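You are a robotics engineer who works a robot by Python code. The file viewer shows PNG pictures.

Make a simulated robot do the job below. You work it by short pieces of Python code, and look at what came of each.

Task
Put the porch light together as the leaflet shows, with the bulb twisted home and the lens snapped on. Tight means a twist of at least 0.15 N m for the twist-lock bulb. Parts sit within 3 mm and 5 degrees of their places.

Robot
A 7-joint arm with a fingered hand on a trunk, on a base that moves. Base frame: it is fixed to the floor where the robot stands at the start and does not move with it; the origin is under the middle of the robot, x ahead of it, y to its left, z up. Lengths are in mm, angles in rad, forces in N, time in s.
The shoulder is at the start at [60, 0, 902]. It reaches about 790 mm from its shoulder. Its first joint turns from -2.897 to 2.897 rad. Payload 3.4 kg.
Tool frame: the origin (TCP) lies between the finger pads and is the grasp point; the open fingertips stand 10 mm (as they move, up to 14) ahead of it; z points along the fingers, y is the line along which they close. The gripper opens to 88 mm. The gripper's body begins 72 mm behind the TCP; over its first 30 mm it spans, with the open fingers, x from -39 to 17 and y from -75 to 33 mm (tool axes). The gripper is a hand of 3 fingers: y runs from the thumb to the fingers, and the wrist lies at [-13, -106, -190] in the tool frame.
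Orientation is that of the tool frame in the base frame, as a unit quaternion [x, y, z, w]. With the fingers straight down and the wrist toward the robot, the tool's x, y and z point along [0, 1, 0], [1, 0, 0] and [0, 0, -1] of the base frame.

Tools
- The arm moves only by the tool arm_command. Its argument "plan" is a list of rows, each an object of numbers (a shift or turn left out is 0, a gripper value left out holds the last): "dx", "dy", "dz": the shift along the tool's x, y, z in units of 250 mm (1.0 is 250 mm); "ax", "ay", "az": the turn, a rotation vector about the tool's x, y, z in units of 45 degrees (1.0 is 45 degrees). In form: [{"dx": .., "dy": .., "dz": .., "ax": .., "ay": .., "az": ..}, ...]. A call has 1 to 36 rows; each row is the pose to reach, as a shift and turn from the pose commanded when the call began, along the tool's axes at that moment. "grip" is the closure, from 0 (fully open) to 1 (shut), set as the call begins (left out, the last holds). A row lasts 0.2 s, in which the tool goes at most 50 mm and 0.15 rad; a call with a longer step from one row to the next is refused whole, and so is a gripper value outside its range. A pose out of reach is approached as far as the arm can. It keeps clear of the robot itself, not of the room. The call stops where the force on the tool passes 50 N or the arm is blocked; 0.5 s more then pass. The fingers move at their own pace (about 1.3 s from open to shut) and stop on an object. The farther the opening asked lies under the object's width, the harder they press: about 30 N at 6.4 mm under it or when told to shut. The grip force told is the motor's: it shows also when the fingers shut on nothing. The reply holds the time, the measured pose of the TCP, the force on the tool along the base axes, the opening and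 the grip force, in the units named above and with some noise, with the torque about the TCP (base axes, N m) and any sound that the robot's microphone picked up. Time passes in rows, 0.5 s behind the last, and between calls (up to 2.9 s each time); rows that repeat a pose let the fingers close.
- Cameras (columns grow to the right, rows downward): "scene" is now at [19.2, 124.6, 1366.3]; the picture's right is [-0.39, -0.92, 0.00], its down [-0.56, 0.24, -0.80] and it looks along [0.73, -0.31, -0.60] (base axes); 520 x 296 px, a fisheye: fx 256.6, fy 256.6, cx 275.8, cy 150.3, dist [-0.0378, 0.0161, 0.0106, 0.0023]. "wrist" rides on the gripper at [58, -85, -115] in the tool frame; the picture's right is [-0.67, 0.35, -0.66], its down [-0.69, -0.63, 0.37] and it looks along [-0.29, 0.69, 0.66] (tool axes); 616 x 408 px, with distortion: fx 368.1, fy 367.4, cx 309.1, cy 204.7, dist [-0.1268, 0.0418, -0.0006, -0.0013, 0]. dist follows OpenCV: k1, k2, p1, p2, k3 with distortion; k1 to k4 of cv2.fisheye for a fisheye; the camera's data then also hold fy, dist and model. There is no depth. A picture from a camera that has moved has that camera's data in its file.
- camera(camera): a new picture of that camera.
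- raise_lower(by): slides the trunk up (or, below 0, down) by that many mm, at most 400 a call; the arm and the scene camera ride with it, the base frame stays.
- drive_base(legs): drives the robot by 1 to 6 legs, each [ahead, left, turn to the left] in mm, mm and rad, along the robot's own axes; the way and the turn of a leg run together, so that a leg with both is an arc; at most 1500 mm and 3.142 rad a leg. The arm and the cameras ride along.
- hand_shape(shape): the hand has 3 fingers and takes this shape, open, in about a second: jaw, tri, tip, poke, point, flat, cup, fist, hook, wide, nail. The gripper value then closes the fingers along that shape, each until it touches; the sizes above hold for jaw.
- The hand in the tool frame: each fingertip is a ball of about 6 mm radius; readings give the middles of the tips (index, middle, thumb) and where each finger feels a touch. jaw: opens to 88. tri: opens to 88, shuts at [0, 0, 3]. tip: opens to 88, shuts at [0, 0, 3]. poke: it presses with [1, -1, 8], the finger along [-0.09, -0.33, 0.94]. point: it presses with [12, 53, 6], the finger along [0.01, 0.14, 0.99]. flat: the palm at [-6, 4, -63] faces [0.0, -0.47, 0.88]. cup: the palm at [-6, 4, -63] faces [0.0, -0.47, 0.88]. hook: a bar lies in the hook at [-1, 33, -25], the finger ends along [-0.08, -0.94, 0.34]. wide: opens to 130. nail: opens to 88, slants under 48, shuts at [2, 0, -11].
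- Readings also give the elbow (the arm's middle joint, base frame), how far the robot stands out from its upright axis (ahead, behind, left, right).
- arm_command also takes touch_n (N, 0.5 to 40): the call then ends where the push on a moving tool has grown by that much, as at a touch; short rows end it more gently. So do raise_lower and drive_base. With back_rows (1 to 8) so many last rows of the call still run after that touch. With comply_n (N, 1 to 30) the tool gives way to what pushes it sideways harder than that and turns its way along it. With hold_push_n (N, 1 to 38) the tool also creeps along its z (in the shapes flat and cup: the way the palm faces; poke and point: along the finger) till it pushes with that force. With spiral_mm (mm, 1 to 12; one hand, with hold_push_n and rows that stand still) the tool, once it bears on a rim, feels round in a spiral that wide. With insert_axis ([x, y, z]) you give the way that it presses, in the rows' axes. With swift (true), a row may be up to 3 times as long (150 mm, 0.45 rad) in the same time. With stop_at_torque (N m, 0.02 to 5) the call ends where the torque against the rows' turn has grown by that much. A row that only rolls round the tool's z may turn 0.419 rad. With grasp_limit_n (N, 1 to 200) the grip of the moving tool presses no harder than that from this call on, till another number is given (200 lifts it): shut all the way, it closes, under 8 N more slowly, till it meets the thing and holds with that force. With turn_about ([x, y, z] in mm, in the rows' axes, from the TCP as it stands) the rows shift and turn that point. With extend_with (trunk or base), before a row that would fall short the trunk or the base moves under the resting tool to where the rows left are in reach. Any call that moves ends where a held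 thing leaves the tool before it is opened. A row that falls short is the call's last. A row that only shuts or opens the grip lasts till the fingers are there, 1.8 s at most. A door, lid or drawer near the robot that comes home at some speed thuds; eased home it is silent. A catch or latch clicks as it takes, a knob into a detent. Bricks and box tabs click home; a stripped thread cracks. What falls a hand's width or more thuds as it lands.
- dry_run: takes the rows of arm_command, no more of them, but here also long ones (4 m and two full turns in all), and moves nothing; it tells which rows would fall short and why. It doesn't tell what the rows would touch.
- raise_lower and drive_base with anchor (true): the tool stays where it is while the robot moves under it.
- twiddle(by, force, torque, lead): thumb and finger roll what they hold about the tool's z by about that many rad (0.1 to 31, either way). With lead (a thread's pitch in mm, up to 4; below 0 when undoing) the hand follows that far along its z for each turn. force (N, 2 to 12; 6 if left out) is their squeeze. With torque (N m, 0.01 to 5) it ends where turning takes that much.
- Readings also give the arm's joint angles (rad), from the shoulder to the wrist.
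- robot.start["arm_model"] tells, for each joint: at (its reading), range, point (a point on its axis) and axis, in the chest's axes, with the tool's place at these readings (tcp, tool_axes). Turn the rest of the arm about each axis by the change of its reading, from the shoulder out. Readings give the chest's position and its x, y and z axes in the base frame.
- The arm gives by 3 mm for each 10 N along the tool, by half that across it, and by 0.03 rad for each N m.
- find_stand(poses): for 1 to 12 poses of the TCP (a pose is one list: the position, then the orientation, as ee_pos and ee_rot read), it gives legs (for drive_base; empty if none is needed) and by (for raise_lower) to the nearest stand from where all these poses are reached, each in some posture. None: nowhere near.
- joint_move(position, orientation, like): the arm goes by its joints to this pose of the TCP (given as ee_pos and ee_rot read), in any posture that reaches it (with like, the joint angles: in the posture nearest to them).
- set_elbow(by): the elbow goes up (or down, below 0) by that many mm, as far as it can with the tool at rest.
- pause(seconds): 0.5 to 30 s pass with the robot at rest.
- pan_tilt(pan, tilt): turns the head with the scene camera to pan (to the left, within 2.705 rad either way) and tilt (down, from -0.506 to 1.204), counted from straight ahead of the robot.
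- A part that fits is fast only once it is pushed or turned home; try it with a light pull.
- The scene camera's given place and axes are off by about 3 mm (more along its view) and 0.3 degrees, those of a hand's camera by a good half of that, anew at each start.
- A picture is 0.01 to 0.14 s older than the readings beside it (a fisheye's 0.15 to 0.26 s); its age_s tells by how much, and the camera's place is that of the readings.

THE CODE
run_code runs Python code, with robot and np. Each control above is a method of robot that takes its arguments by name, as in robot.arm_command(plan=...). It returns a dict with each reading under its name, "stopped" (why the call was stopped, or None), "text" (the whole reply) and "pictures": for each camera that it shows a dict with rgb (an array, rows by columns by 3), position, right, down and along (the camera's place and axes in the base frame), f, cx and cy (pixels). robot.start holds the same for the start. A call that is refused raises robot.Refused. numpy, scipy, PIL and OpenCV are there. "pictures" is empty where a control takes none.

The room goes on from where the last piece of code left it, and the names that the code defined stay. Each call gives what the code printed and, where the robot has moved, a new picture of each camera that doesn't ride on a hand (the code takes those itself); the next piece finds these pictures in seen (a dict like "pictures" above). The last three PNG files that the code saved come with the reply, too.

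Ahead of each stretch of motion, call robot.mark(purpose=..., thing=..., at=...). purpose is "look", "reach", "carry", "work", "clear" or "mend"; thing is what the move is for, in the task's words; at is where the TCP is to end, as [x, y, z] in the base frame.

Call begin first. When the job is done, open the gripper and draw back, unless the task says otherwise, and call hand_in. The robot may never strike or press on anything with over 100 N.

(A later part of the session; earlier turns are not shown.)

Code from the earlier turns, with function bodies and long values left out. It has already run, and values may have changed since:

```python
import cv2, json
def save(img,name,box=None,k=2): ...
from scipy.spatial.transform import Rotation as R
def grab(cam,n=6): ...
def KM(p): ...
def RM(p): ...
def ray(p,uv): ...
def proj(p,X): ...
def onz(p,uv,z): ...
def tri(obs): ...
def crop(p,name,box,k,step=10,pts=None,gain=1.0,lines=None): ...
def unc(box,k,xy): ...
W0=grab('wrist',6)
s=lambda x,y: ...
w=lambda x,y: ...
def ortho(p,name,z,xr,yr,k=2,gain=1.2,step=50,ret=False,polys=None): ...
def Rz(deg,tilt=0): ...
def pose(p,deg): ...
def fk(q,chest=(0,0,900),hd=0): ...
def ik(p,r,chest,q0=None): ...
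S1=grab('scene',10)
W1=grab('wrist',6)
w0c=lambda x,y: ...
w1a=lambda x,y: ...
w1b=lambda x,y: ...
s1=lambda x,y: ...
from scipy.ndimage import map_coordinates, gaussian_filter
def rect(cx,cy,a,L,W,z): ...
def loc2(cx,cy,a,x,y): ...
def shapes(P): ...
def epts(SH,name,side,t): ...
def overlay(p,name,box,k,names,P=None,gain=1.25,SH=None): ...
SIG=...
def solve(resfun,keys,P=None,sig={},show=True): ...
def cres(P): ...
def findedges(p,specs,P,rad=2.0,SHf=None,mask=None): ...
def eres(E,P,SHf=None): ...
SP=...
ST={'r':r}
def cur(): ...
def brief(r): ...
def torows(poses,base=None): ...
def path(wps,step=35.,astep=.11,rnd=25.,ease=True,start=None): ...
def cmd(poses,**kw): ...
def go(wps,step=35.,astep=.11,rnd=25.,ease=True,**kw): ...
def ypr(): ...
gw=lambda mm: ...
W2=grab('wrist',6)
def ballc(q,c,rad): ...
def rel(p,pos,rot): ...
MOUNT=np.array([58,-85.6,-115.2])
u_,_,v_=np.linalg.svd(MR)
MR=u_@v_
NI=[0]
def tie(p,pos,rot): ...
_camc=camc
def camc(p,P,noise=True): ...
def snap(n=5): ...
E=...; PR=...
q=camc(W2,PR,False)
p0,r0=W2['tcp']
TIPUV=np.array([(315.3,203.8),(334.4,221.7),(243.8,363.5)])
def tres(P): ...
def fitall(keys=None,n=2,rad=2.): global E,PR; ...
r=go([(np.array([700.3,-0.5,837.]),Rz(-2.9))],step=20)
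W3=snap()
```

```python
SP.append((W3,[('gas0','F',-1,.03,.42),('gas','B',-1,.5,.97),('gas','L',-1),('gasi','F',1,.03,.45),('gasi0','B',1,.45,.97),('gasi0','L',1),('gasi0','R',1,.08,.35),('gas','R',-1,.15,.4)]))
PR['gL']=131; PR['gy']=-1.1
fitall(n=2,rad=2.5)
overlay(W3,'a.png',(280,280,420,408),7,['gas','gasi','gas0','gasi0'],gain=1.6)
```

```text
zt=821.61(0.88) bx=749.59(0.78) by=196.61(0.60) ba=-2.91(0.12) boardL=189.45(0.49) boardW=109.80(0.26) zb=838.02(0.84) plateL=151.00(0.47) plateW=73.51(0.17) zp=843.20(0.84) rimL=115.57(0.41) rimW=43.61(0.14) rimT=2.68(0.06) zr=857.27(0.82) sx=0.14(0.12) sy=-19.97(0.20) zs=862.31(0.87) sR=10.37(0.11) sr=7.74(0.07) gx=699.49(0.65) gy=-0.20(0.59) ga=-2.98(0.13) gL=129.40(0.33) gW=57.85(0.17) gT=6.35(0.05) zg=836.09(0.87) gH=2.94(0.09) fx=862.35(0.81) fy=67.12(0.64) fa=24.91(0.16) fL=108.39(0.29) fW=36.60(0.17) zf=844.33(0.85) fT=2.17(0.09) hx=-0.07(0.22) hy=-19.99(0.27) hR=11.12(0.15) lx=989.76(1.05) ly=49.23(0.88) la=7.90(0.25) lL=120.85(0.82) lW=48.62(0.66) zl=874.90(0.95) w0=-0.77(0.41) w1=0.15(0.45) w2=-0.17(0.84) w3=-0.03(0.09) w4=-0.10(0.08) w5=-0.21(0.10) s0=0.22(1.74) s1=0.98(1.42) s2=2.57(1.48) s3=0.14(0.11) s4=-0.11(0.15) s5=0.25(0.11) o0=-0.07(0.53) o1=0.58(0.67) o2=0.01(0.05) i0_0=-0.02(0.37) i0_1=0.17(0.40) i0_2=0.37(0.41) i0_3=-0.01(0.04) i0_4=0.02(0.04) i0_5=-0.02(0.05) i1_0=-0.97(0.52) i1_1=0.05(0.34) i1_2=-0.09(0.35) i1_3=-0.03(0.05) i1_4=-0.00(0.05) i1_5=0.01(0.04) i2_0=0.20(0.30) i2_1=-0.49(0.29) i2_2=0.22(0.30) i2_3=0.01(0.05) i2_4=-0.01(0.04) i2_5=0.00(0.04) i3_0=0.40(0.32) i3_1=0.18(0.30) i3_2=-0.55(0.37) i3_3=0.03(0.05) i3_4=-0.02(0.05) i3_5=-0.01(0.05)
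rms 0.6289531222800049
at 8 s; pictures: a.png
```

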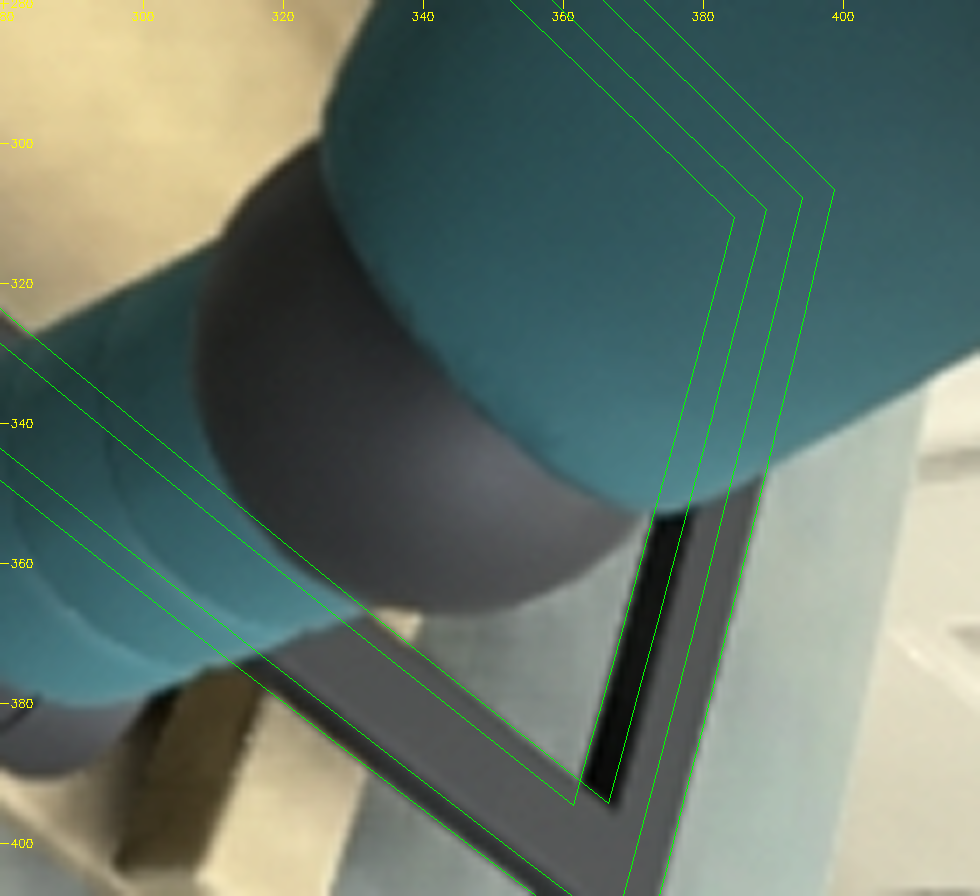

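```python
p,q=cur(); t=(np.array([699.6,-0.6,837.8]),Rz(-2.9))
r=cmd([t]*4,grip=1.0,grasp_limit_n=10); print(ypr())
W4=snap()
overlay(W4,'a.png',(0,60,420,408),3,['gas','gasi','gas0','gasi0'],gain=1.4)
```

```text
time_s: 9.8 | ee_pos: [700.3, -1.1, 837.4] | ee_rot: [0.724, 0.69, -0.001, 0.004] | force: [-0.2, -0.8, 0.5] | mean force: [-0.13, 0.22, 0.05] | ft_torque: [0.0, 0.02, 0.03] | grip_width: 54.4 | finger_force: 9.8 | fingertips: [[5.8, 33.4, 4.6], [-9.0, 33.0, 3.1], [-0.3, -32.9, 2.8]] | touch: [[5.0, 29.1, 4.5], [-9.0, 28.0, 2.8], [-1.1, -29.0, 2.9]] | joint angles: [-0.016, -0.305, -0.539, 2.388, 0.314, 0.456, -0.75] | joints allow a turn about the tool's z of: [2.967, -2.443]
(array([700.3,  -1.1, 837.4]), array([-0.399, -0.253, -2.754]))
given-tied [-0.598  0.976  0.431]
at 10 s; pictures: scene, a.png
```

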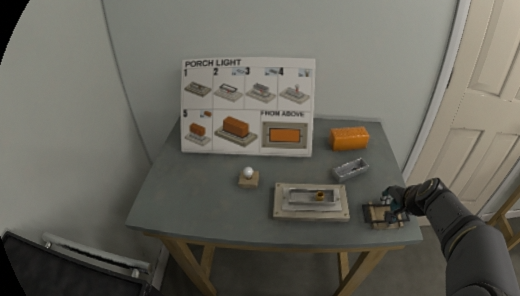

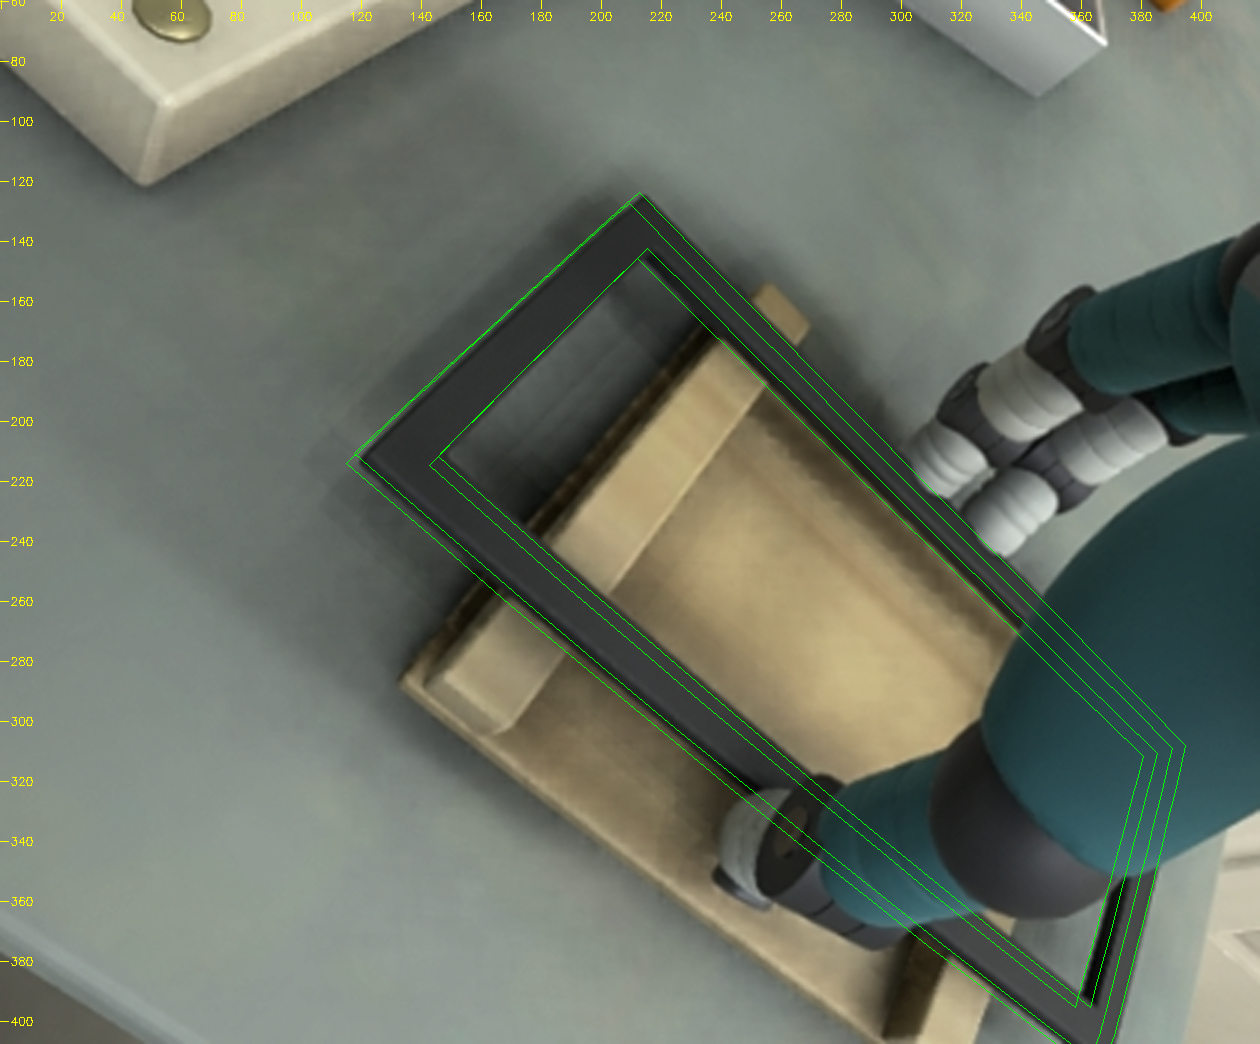

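```python
robot.mark(purpose='carry',thing='gasket',at=[749.6,196.2,851])
r=go([(np.array([700.3,-1,890.]),Rz(-2.9)),(np.array([749.6,196.2,892.]),Rz(-2.9)),(np.array([749.6,196.2,873.]),Rz(-2.9))],step=28,rnd=18); print(ypr())
W5=snap()
overlay(W5,'a.png',(0,0,450,408),2.8,['rim','rimi','sock','plate','board'],gain=1.2)
```

```text
time_s: 13.0 | ee_pos: [748.5, 196.2, 872.6] | ee_rot: [0.728, 0.686, -0.001, -0.002] | force: [0.1, 0.4, 0.3] | ft_torque: [0.0, -0.03, 0.02] | grip_width: 54.1 | finger_force: 10.2 | fingertips: [[5.2, 32.5, 3.7], [-9.0, 33.0, 3.1], [-0.3, -32.9, 2.8]] | touch: [[5.5, 29.9, 4.1], [-9.0, 29.2, 2.9], [0.7, -28.7, 3.0]] | joint angles: [0.171, -0.269, 0.354, 2.253, -0.119, 0.522, 0.34] | joints allow a turn about the tool's z of: [2.443, -3.316]
(array([748.5, 196.2, 872.6]), array([ 0.074,  0.245, -3.403]))
given-tied [ 1.397 -0.342  2.36 ]
at 13 s; pictures: scene, a.png
```

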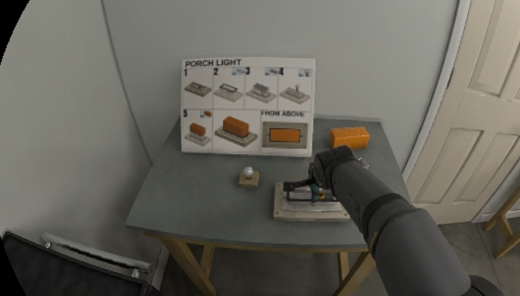

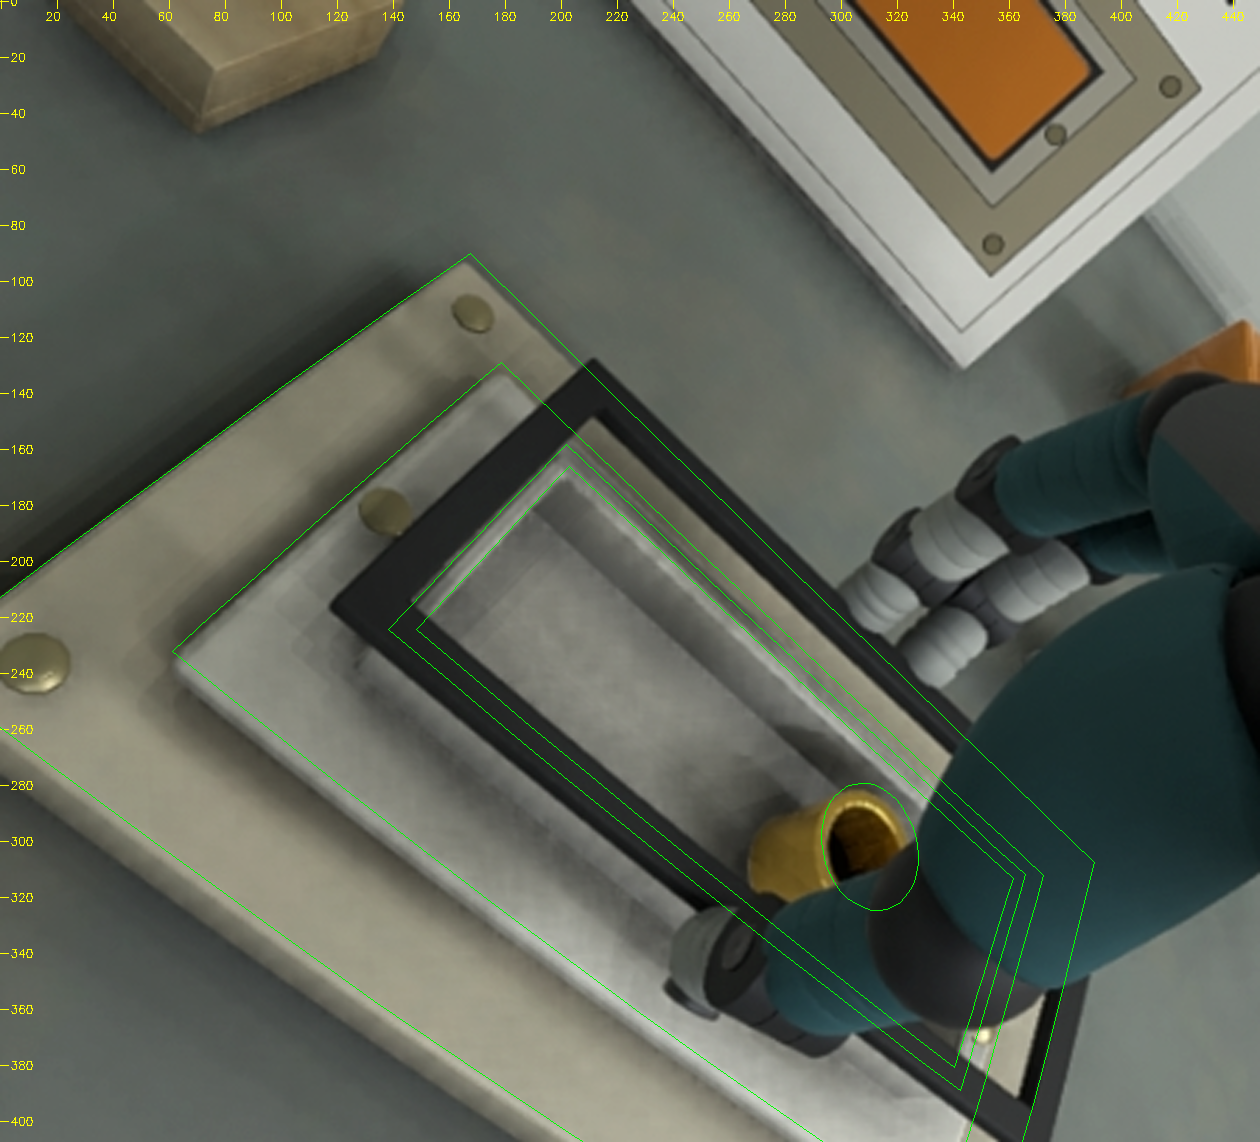

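```python
print(r['pictures'].keys())
for k,p in r['pictures'].items(): print(k,p['position'],p['along'],p['age_s'])
c=robot.camera(camera='wrist')['pictures']['wrist']; print(c['position'],c['along'])
print(W5['given'],W5['position'])
d=robot.dry_run(plan=[dict(dx=0.)]); print(d['text'])
for W in (W0,W1,W2,W3,W4,W5): print(W['tcp'][1].inv().apply(W['given']-W['tcp'][0]))
```

```text
dict_keys([])
[668.2 258.8 990.4] [ 0.675 -0.326 -0.662]
[668.2 258.8 990.4] [666.803 259.142 988.04 ]
every row is in reach
fingertips at the last pose, as now bent (base frame): [[782.0, 200.0, 869.0], [783.0, 186.0, 870.0], [717.0, 198.0, 870.0]]
[  57.616  -86.349 -115.455]
[  58.188  -86.128 -115.462]
[  56.355  -85.073 -116.866]
[  57.867  -85.474 -115.266]
[  58.943  -86.243 -115.64 ]
[  57.742  -84.192 -117.564]
at 13 s; pictures: scene
```

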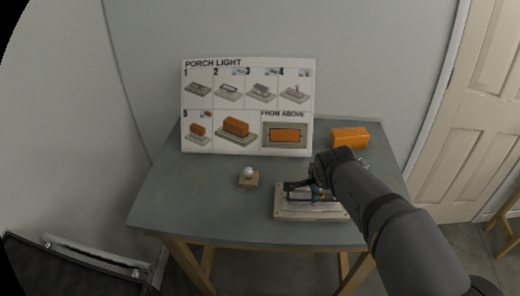

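```python
crop(W5,'a.png',(100,110,260,270),7,step=10,gain=1.6)
crop(W5,'b.png',(250,240,400,408),7,step=10,gain=1.4)
```

```text
at 13 s; pictures: a.png, b.png
```

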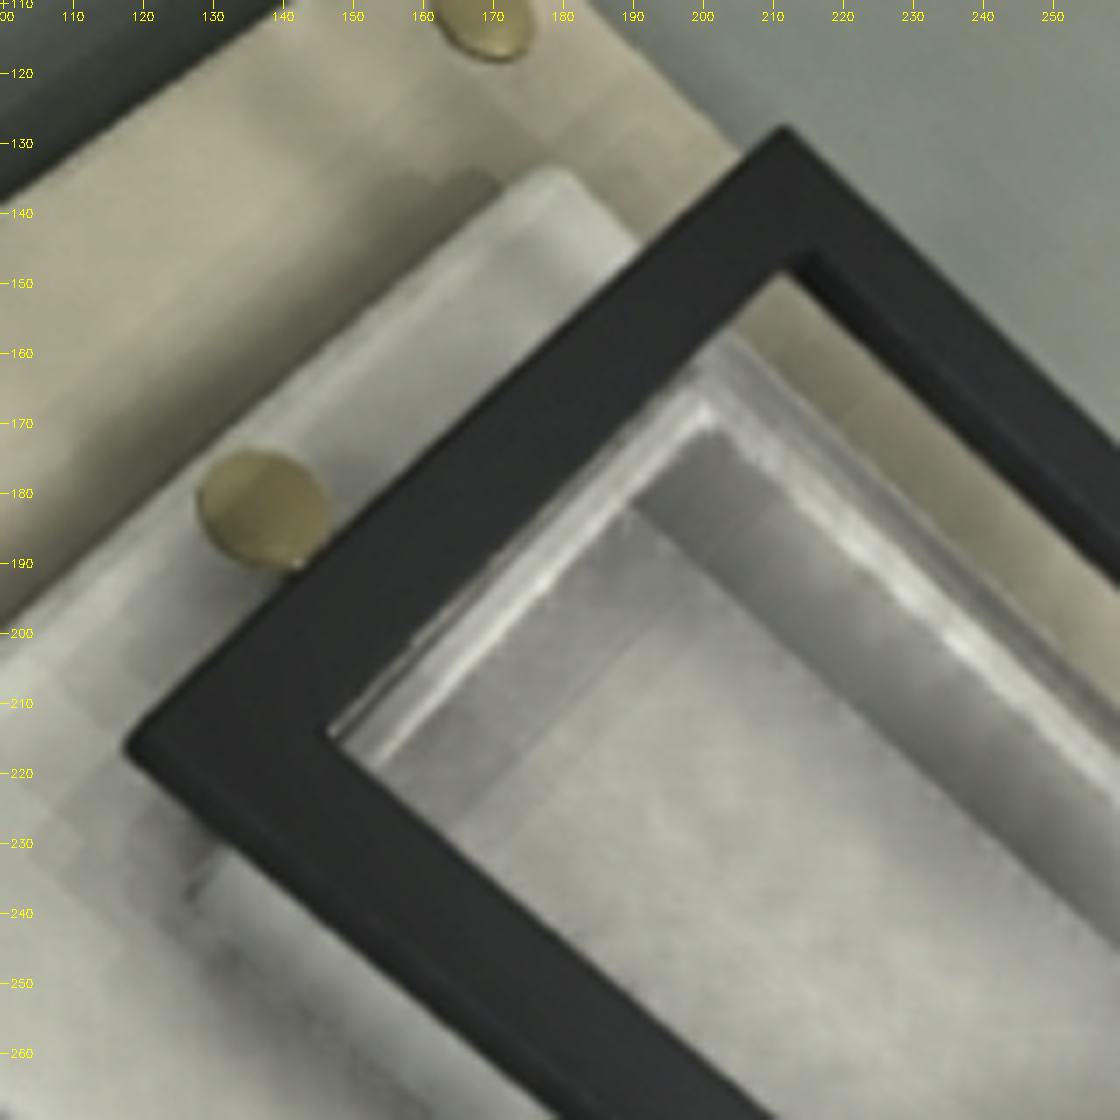

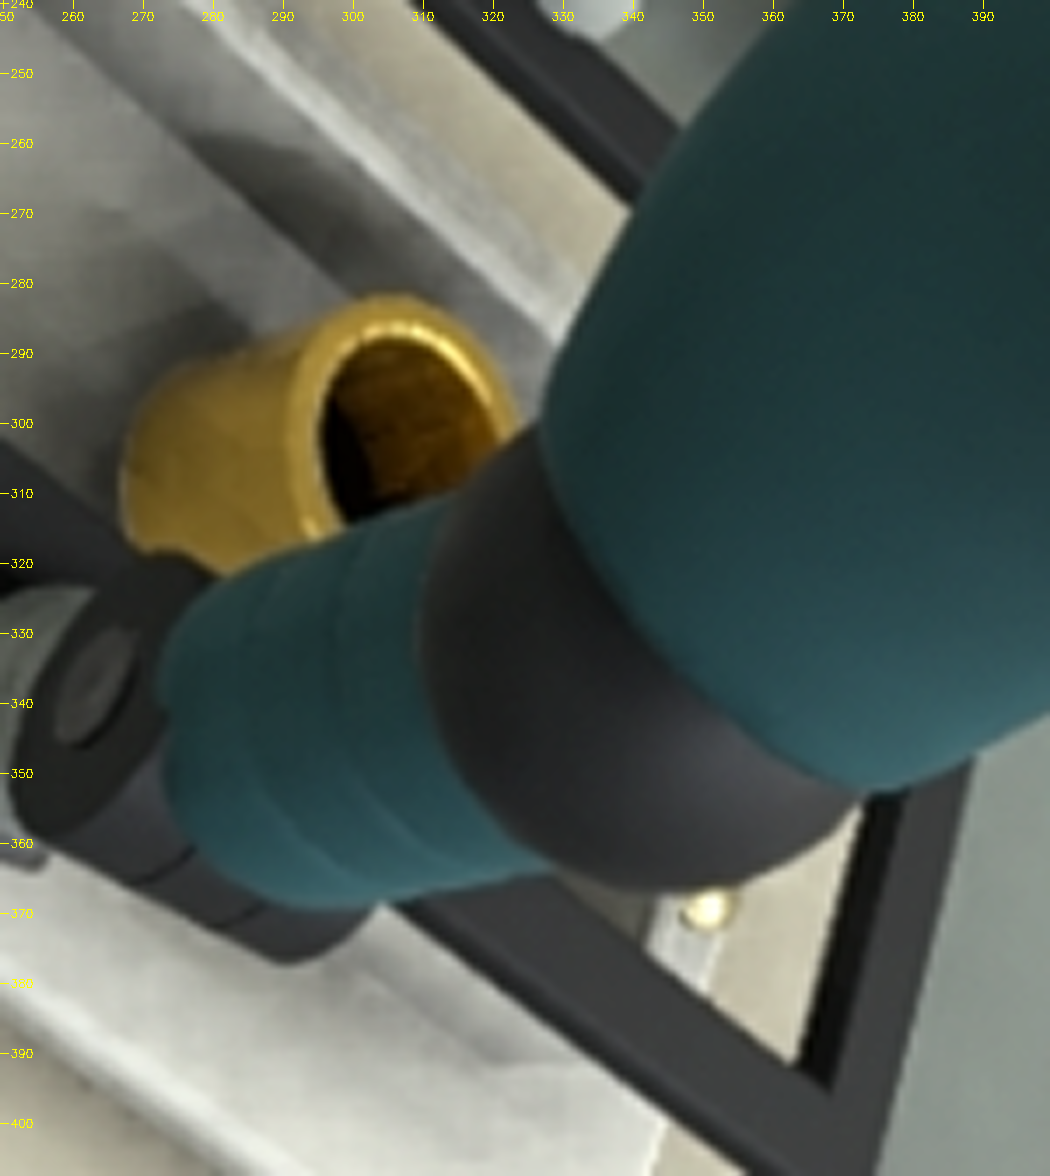

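```python
def blob(p,uv,rad):
    img=p['rgb'].astype(float); c=np.array(uv,float); t=np.linspace(0,2*np.pi,36,endpoint=False); pts=[]
    for a in t:
        d=np.array([np.cos(a),np.sin(a)]); o=np.arange(.55*rad,1.5*rad,.1); P_=c+o[:,None]*d
        pr=map_coordinates(img[...,2],[P_[:,1],P_[:,0]],order=1); g=gaussian_filter(np.gradient(pr),4); j=np.argmax(g); pts.append(P_[j])
    pts=np.array(pts,np.float32)
    for _ in range(3):
        (cx,cy),(A,B),an=cv2.fitEllipse(pts); Q=R.from_euler('z',an,degrees=True).as_matrix()[:2,:2]; z=(pts-[cx,cy])@Q/[A/2,B/2]; e=np.abs(np.linalg.norm(z,axis=1)-1); pts=pts[e<=np.quantile(e,.88)]
    return np.array([cx,cy])
w5=lambda x,y:unc((0,0),2.8,(x,y)); w2=lambda x,y:unc((0,0),2.2,(x,y))
SC=[(W0,'BR',w0c(932,627),2.4),(W1,'BR',w1a(875,883),4.6),(W2,'BR',w2(365,127),5.5),(W0,'FR',w0c(612,846),2.9),(W2,'FR',w2(74,297),9),(W1,'BL',w1a(18,139),5.2),(W5,'BL',w5(473,313),7),(W5,'FL',w5(35,663),11.5),(W0,'PR',w0c(732,625),2.6),(W1,'PR',w1a(619,1079),5.5),(W2,'PR',w2(195,129),7.5),(W5,'PL',unc((100,110),7,(264,510)),9)]
SC2=[]
for p,n,uv,rad in SC:
    b=blob(p,uv,rad); print(n,(b-uv).round(2)); SC2.append((p,n,b if np.linalg.norm(b-uv)<.8 else uv))
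SC2+=[(S1,'BR',s1(781,468)),(S1,'FR',s1(809,662)),(S1,'BL',s1(338,457)),(S1,'FL',s1(327,657)),(S1,'PR',s1(753,552)),(S1,'PL',s1(379,543))]
PR.update(ca=47.,cb=87.,cc=69.,ch=.8,lam=.5); SIG['lam']=5
def screws(P):
    B=[P[k] for k in('bx','by','ba')]; a,b,c=P['ca'],P['cb'],P['cc']
    return {n:np.array([*loc2(*B,x,y),P[z]+P['ch']]) for n,x,y,z in [('BR',a,-b,'zb'),('FR',-a,-b,'zb'),('BL',a,b,'zb'),('FL',-a,b,'zb'),('PR',0,-c,'zp'),('PL',0,c,'zp')]}
_camc2=camc
def camc(p,P,noise=True):
    q=_camc2(p,P,noise)
    if noise and 'given' in p: q['position']=q['position']+P['lam']*(p['given']-p['position'])
    return q
def sres(P):
    S_=screws(P); return np.concatenate([(proj(camc(p,P),S_[n])[0]-uv)/.25 for p,n,uv in SC2])
PR=solve(lambda P:np.r_[.5*eres(E,P),.3*cres(P),tres(P),sres(P)],list(PR)); print(sres(PR).reshape(-1,2)*.25)
overlay(W5,'a.png',(0,0,450,408),2.8,['rim','rimi','sock','socki','plate','board'],gain=1.2)
```

```text
BR [0.02 0.14]
BR [0.16 0.43]
BR [-0.34  0.08]
FR [0.11 0.3 ]
FR [-0.5   0.06]
BL [ 0.14 -1.03]
BL [0.02 0.26]
FL [-0.34  0.27]
PR [-0.06 -0.09]
PR [-0.09  0.31]
PR [-0.21 -0.25]
PL [0.34 0.46]
zt=821.58(0.87) bx=749.79(0.66) by=196.51(0.55) ba=-2.91(0.10) boardL=189.71(0.38) boardW=110.12(0.32) zb=837.70(0.81) plateL=151.18(0.38) plateW=73.51(0.22) zp=843.43(0.81) rimL=115.54(0.31) rimW=43.64(0.23) rimT=2.68(0.11) zr=857.18(0.80) sx=0.17(0.23) sy=-19.92(0.20) zs=862.27(0.96) sR=10.38(0.21) sr=7.74(0.14) gx=699.46(0.68) gy=-0.56(0.61) ga=-2.88(0.15) gL=129.33(0.45) gW=57.85(0.24) gT=6.36(0.09) zg=836.46(0.89) gH=2.93(0.18) fx=862.82(0.76) fy=67.00(0.64) fa=24.97(0.23) fL=108.67(0.39) fW=36.64(0.30) zf=844.32(0.85) fT=2.15(0.18) hx=-0.06(0.42) hy=-19.84(0.50) hR=11.13(0.28) lx=990.19(1.08) ly=49.35(0.92) la=8.00(0.41) lL=121.07(1.10) lW=48.38(1.08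) zl=875.14(1.12) w0=-0.73(0.43) w1=0.30(0.46) w2=-0.18(0.83) w3=-0.08(0.08) w4=-0.06(0.09) w5=-0.15(0.09) s0=0.82(1.93) s1=0.58(1.66) s2=1.12(1.52) s3=0.16(0.14) s4=-0.04(0.16) s5=0.27(0.12) o0=0.17(0.55) o1=0.30(0.61) o2=0.00(0.05) i0_0=0.06(0.38) i0_1=0.10(0.39) i0_2=0.46(0.47) i0_3=0.00(0.05) i0_4=-0.01(0.04) i0_5=-0.01(0.05) i1_0=-0.38(0.38) i1_1=-0.09(0.32) i1_2=-0.02(0.35) i1_3=-0.02(0.05) i1_4=0.01(0.05) i1_5=-0.00(0.04) i2_0=-0.12(0.27) i2_1=0.14(0.31) i2_2=-0.35(0.32) i2_3=0.00(0.05) i2_4=0.01(0.05) i2_5=0.00(0.04) i3_0=0.33(0.31) i3_1=-0.13(0.28) i3_2=-0.25(0.34) i3_3=0.01(0.05) i3_4=-0.01(0.05) i3_5=-0.01(0.05) i4_0=0.00(0.40) i4_1=0.00(0.40) i4_2=-0.00(0.40) i4_3=-0.00(0.05) i4_4=-0.00(0.05) i4_5=-0.00(0.05) i5_0=0.08(0.34) i5_1=-0.00(0.30) i5_2=0.21(0.37) i5_3=0.01(0.05) i5_4=-0.01(0.05) i5_5=0.01(0.05) ca=46.14(0.13) cb=85.87(0.16) cc=69.64(0.15) ch=1.39(0.17) lam=0.63(0.17)
rms 0.34501338741477483
[[ 0.256 -0.225]
 [-0.177 -0.133]
 [ 0.409 -0.132]
 [-0.105 -0.244]
 [ 0.247  0.017]
 [-0.143  0.211]
 [ 0.066 -0.244]
 [ 0.069  0.083]
 [-0.092  0.186]
 [-0.295 -0.118]
 [-0.074  0.079]
 [-0.116  0.049]
 [-0.055  0.251]
 [ 0.068  0.414]
 [ 0.099  0.041]
 [-0.048 -0.213]
 [ 0.384  0.234]
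 [-0.16   0.207]]
at 13 s; pictures: a.png
```

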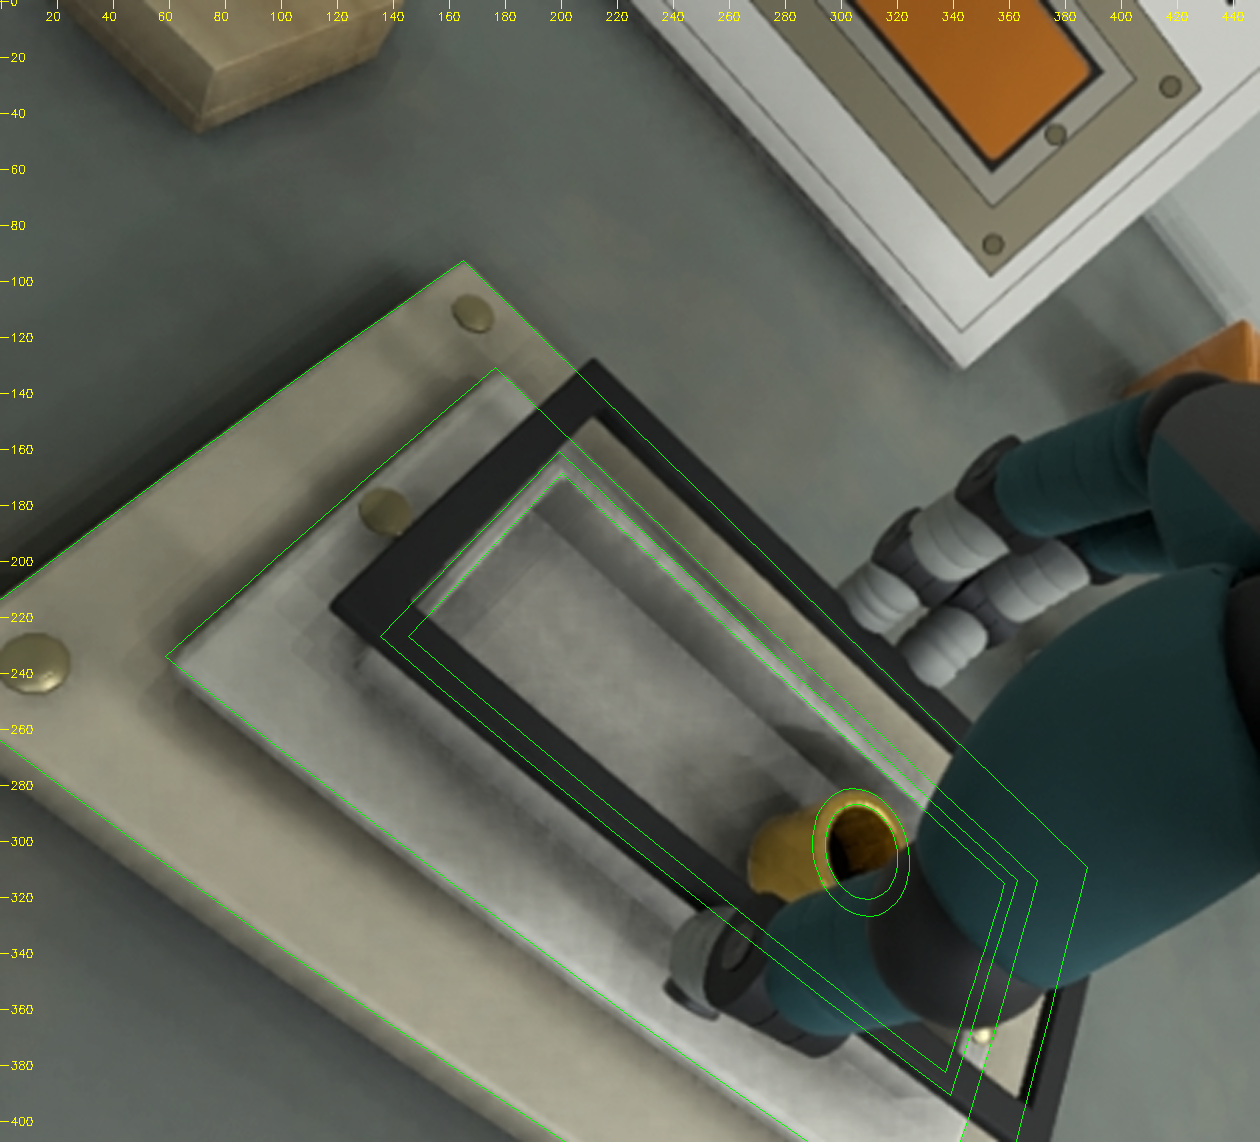

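```python
SP.append((W5,[('board','L',1),('board','B',1,.87,.97),('socki','C',-1,.95,1.45),('sock','C','o',.93,1.2),('rimi','B',-1,.4,.95)]))
def fitall(keys=None,n=2,rad=2.,show=True):
    global PR,E
    for it in range(n):
        E=sum([findedges(p,sp,PR,rad=rad) for p,sp in SP],[])
        PR=solve(lambda P:np.r_[.6*eres(E,P),.3*cres(P),tres(P),sres(P)],keys or list(PR),show=show and it==n-1)
fitall(n=1,show=False); print({k:round(PR[k],2) for k in ('bx','by','ba','zr','zp','zs','sx','sy','rimL','rimW','gL','gW','gT','lam')})
def held(kind):
    def f(P):
        Q=R.from_euler('xyz',[P['Hrx'],P['Hry'],P['Hrz']],degrees=True); c=np.array([P['Hx'],P['Hy'],P['Hz']])
        T=lambda L,W,z:Q.apply(rect(0,0,0,L,W,z))+c
        if kind=='gas': return dict(gas=T(P['gL'],P['gW'],0),gas0=T(P['gL'],P['gW'],-P['gH']),gasi=T(P['gL']-2*P['gT'],P['gW']-2*P['gT'],0),gasi0=T(P['gL']-2*P['gT'],P['gW']-2*P['gT'],-P['gH']))
        if kind=='ref':
            h=P['zf']-P['zt']; return dict(ref=T(P['fL'],P['fW'],h),ref0=T(P['fL'],P['fW'],0),refi=T(P['fL']-2*P['fT'],P['fW']-2*P['fT'],h))
        if kind=='lens':
            h=P['zl']-P['zt']; return dict(lens=T(P['lL'],P['lW'],h),lens0=T(P['lL'],P['lW'],0))
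    return f
HK=['Hx','Hy','Hz','Hrx','Hry','Hrz']
def fitheld(p,kind,specs,init,sig={},rads=(4,2.5,2)):
    P=dict(PR); P.update(zip(HK,init)); f=held(kind)
    for i,rad in enumerate(rads):
        Eh=findedges(p,specs,P,rad=rad,SHf=f); P=solve(lambda P:eres(Eh,P,f),HK,P,sig=sig,show=i==len(rads)-1)
    return P
GS=[('gas0','F',-1,.03,.35),('gas0','F',-1,.72,.92),('gas','B',-1,.6,.97),('gas','L',-1),('gasi','F',1,.03,.35),('gasi','F',1,.88,.97),('gasi0','B',1,.42,.97),('gasi0','L',1),('gasi0','R',1,.08,.35),('gas','R',-1,.15,.4)]
H=fitheld(W5,'gas',GS,[749,196.5,872.5,0,0,-3.4])
overlay(W5,'a.png',(90,100,420,408),3.6,['gas','gasi','gas0','gasi0'],P=H,SH=held('gas')(H),gain=1.5)
print('true tcp est',camc(W5,PR)['position']-camc(W5,PR,False)['position']+W5['tcp'][0])
```

```text
{'bx': np.float64(749.65), 'by': np.float64(196.47), 'ba': np.float64(-2.92), 'zr': np.float64(857.15), 'zp': np.float64(843.56), 'zs': np.float64(862.41), 'sx': np.float64(0.14), 'sy': np.float64(-20.03), 'rimL': np.float64(115.58), 'rimW': np.float64(43.55), 'gL': np.float64(129.4), 'gW': np.float64(57.84), 'gT': np.float64(6.36), 'lam': np.float64(0.62)}
Hx=749.16(0.11) Hy=196.43(0.04) Hz=872.74(0.15) Hrx=-1.46(0.21) Hry=0.50(0.19) Hrz=-3.44(0.10)
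rms 0.38704016071628644
true tcp est [749.508 196.021 874.196]
at 13 s; pictures: a.png
```

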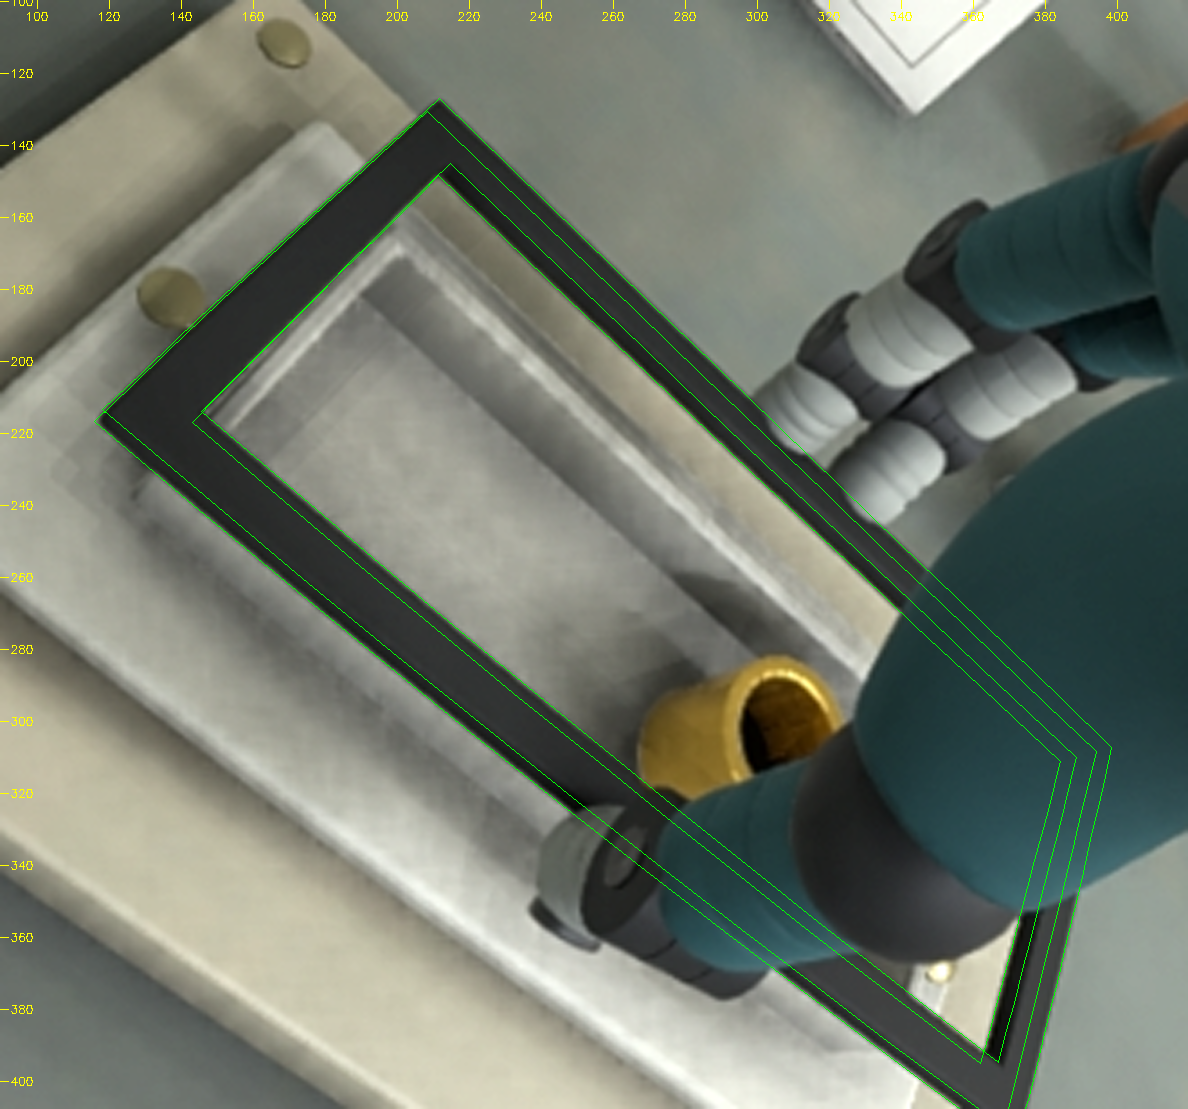

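```python
def relmove(d,rot=(0,0,0),n=3,**kw):
    p,q=cur(); Q=R.from_euler('xyz',rot,degrees=True).as_rotvec(); d=np.array(d,float)
    return cmd([(p+d*(i+1)/n,R.from_rotvec(Q*(i+1)/n)*q) for i in range(n)],**kw)
r=relmove([0.5,0.05,-10],(1.2,-0.4,0.5),n=3); print(ypr())
W6=snap()
def fitcam(p,specs,pts=[],rads=(4,2.5,2)):
    global PR
    keys=[p['id']+str(k) for k in range(6)]
    for k in keys: SIG[k]=.8 if int(k[-1])<3 else .1
    for i,rad in enumerate(rads):
        Ec=findedges(p,specs,PR,rad=rad)
        def f(P):
            S_=screws(P); return np.r_[eres(Ec,P),np.array([(proj(camc(p,P),S_[n])[0]-uv)/.25 for n,uv in pts]).ravel()]
        PR=solve(f,keys,show=i==len(rads)-1)
def findscrews(p,names):
    out=[]
    for n in names:
        X=screws(PR)[n]; q=camc(p,PR); uv=proj(q,X)[0]; rad=3.7*368/np.linalg.norm(X-q['position'])
        b=blob(p,uv,rad); b=blob(p,b,rad); print(n,(b-uv).round(2),end=' '); out.append((n,b))
    return out
BS=[('board','L',1),('board','B',1,.9,.97),('socki','C',-1,.95,1.4),('sock','C','o',.93,1.15)]
fitcam(W6,BS,findscrews(W6,['BL','FL']))
H=fitheld(W6,'gas',GS,[749.6,196.5,862.7,0,0,-2.9])
SHh={**shapes(PR),**held('gas')(H)}
overlay(W6,'a.png',(0,60,420,408),3,['gas','gasi','gas0','gasi0','rim','socki','board'],P=H,SH=SHh,gain=1.5)
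```

```text
time_s: 14.0 | ee_pos: [750.6, 197.0, 863.0] | ee_rot: [0.724, 0.69, 0.009, -0.007] | force: [-0.3, -0.5, -0.1] | ft_torque: [0.0, -0.01, -0.02] | grip_width: 53.2 | finger_force: 9.7 | fingertips: [[4.8, 31.1, 3.7], [-9.0, 33.0, 3.1], [0.7, -32.7, 2.6]] | touch: [[4.5, 29.2, 2.7], [-8.5, 29.0, 2.9], [1.9, -29.2, 3.2]] | joint angles: [0.161, -0.258, 0.333, 2.285, -0.091, 0.468, 0.312] | joints allow a turn about the tool's z of: [2.443, -3.142]
(array([750.6, 197. , 863. ]), array([ 1.3  , -0.131, -2.756]))
given-tied [-0.754 -0.857  0.622]
BL [-1.82  0.21] FL [-1.63  0.14] i6_0=0.12(0.08) i6_1=-0.49(0.06) i6_2=0.46(0.12) i6_3=-0.02(0.08) i6_4=-0.04(0.07) i6_5=-0.08(0.05)
rms 0.40302227692771825
Hx=749.52(0.13) Hy=196.55(0.05) Hz=862.82(0.16) Hrx=1.96(0.22) Hry=0.15(0.20) Hrz=-4.12(0.13)
rms 0.7216696721516564
at 14 s; pictures: scene, a.png
```

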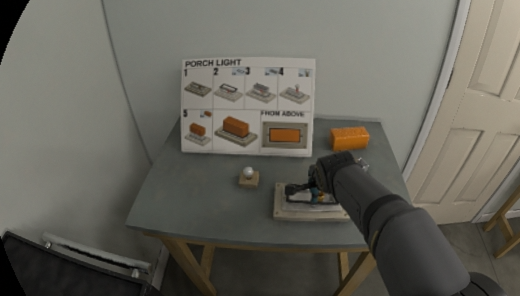

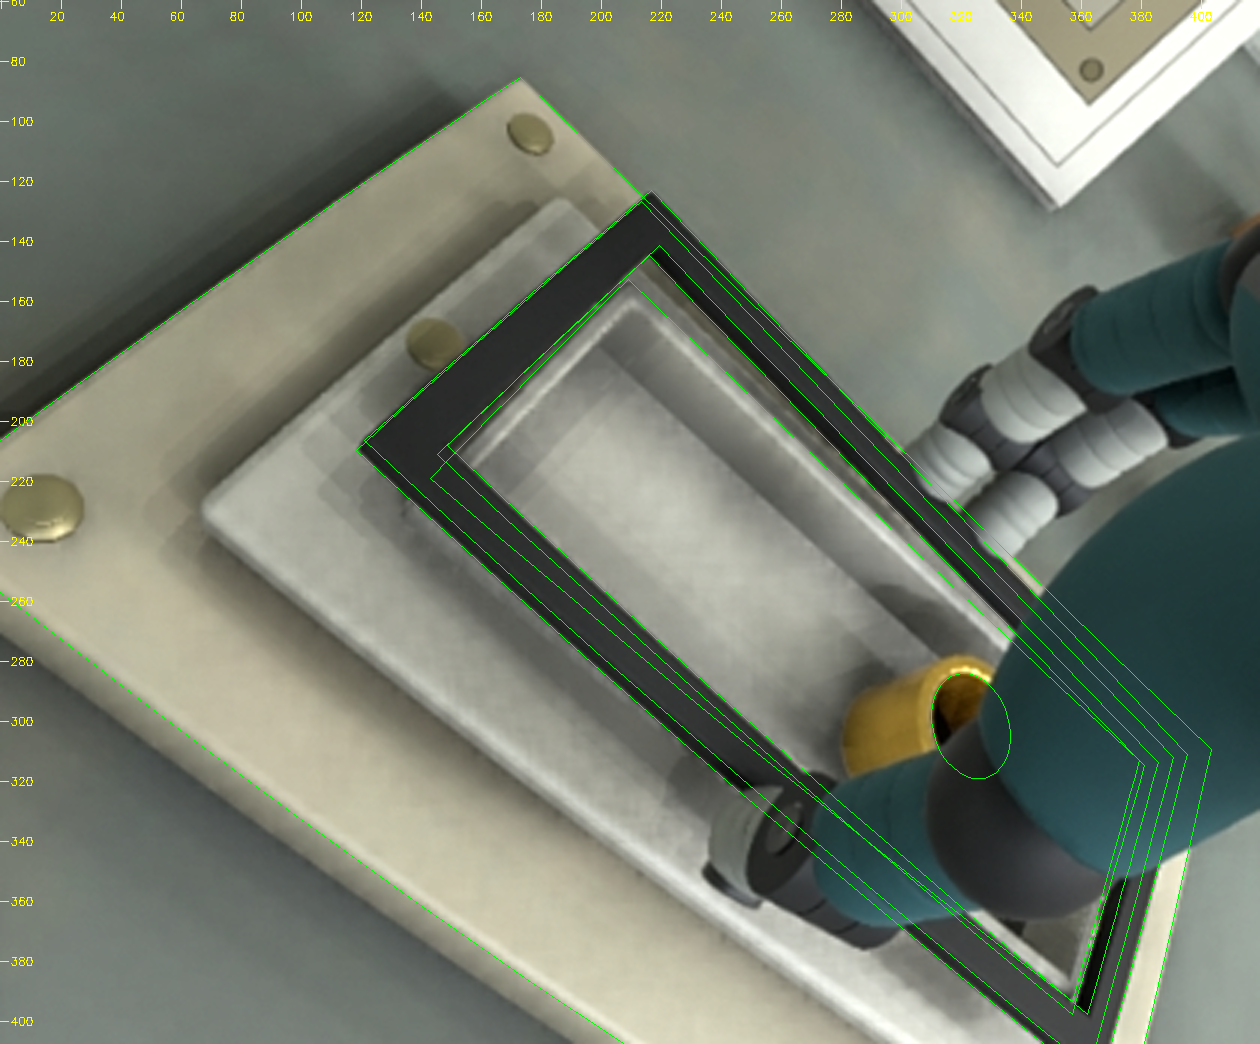

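```python
H=fitheld(W6,'gas',GS,[H[k] for k in HK],rads=(3,2,2))
SHh={**shapes(PR),**held('gas')(H)}
overlay(W6,'a.png',(280,280,420,408),7,['gas','gasi','gas0','gasi0'],P=H,SH=SHh,gain=1.7)
overlay(W6,'b.png',(110,110,340,330),5,['gas','gasi','gas0','gasi0'],P=H,SH=SHh,gain=1.7)
```

```text
Hx=749.60(0.12) Hy=196.60(0.04) Hz=862.73(0.16) Hrx=1.77(0.22) Hry=0.02(0.20) Hrz=-4.23(0.12)
rms 0.5786386495200807
at 14 s; pictures: a.png, b.png
```

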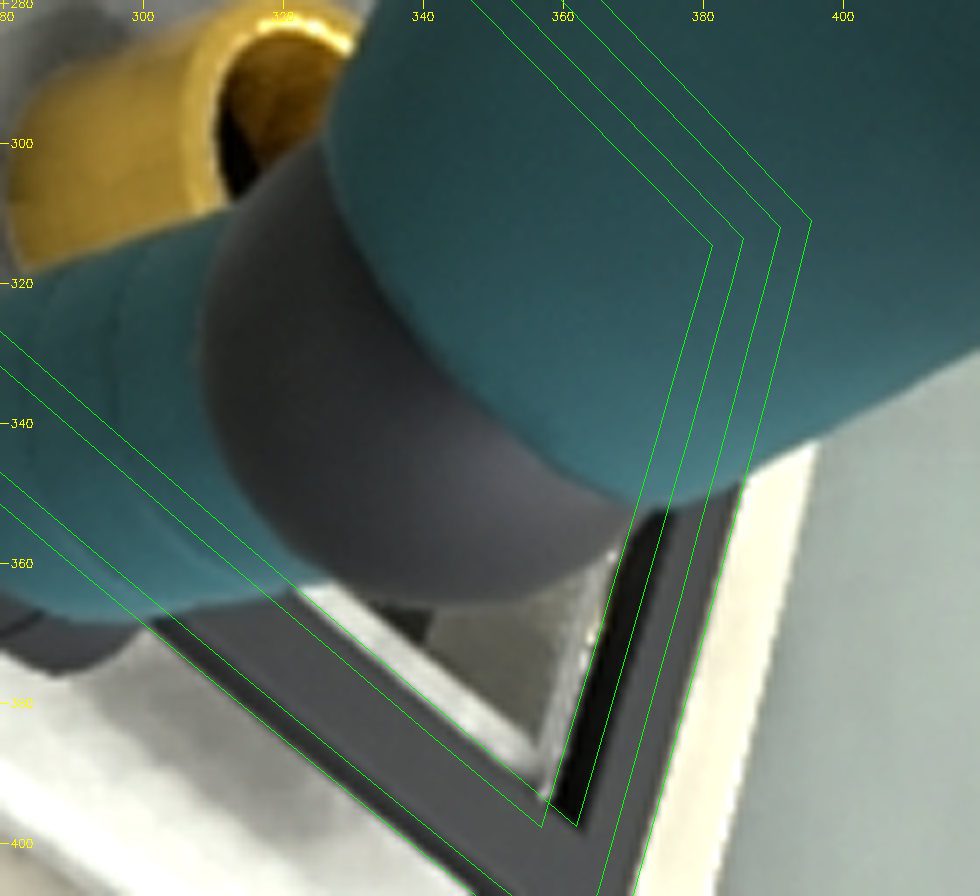

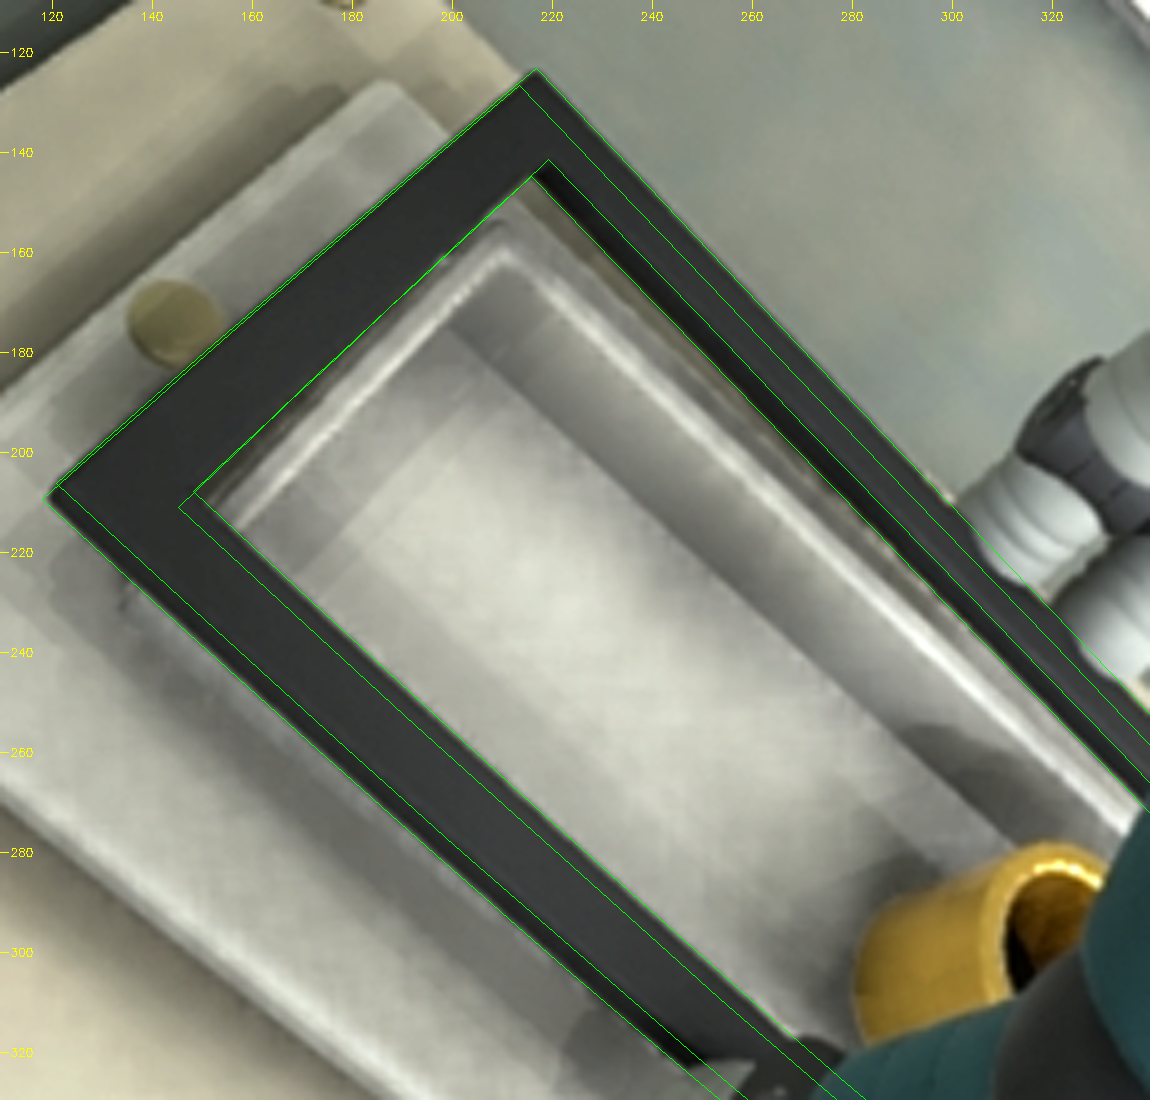

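```python
p,q=cur(); Q=R.from_euler('xyz',(-1.2,0,1.3),degrees=True)
r=cmd([(p+[0,-.1,-dz],Q*q) for dz in (0.3,2,4.5,7,9.3)],touch_n=3); print(ypr())
W7=snap()
fitcam(W7,BS[:2],findscrews(W7,['BL','FL']))
H=fitheld(W7,'gas',GS,[749.6,196.5,853.4,0.5,0,-2.9])
SHh={**shapes(PR),**held('gas')(H)}
overlay(W7,'a.png',(0,60,420,408),3,['gas','rim','board'],P=H,SH=SHh,gain=1.3)
```

```text
time_s: 15.4 | ee_pos: [751.5, 197.5, 854.6] | ee_rot: [0.716, 0.698, 0.003, 0.0] | force: [-1.0, -0.5, 0.5] | ft_torque: [-0.01, 0.0, -0.01] | grip_width: 53.2 | finger_force: 10.2 | fingertips: [[4.8, 31.1, 3.7], [-9.0, 33.0, 3.1], [-0.3, -33.0, 2.8]] | touch: [[5.5, 28.5, 2.9], [-9.3, 28.4, 3.4], [0.1, -28.7, 2.9]] | joint angles: [0.162, -0.241, 0.342, 2.299, -0.113, 0.436, 0.307] | joints allow a turn about the tool's z of: [2.443, 0.0]
(array([751.5, 197.5, 854.6]), array([ 0.246, -0.24 , -1.459]))
given-tied [-1.202 -1.238  1.121]
BL [-0.57 -0.53] FL [-0.27 -1.21] i7_0=-0.26(0.14) i7_1=-0.36(0.08) i7_2=0.07(0.25) i7_3=0.00(0.10) i7_4=-0.00(0.09) i7_5=0.00(0.06)
rms 0.2517135211440664
Hx=749.89(0.15) Hy=196.48(0.04) Hz=854.04(0.19) Hrx=-0.19(0.25) Hry=-0.38(0.26) Hrz=-2.83(0.13)
rms 0.5455343884782144
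at 15 s; pictures: scene, a.png
```

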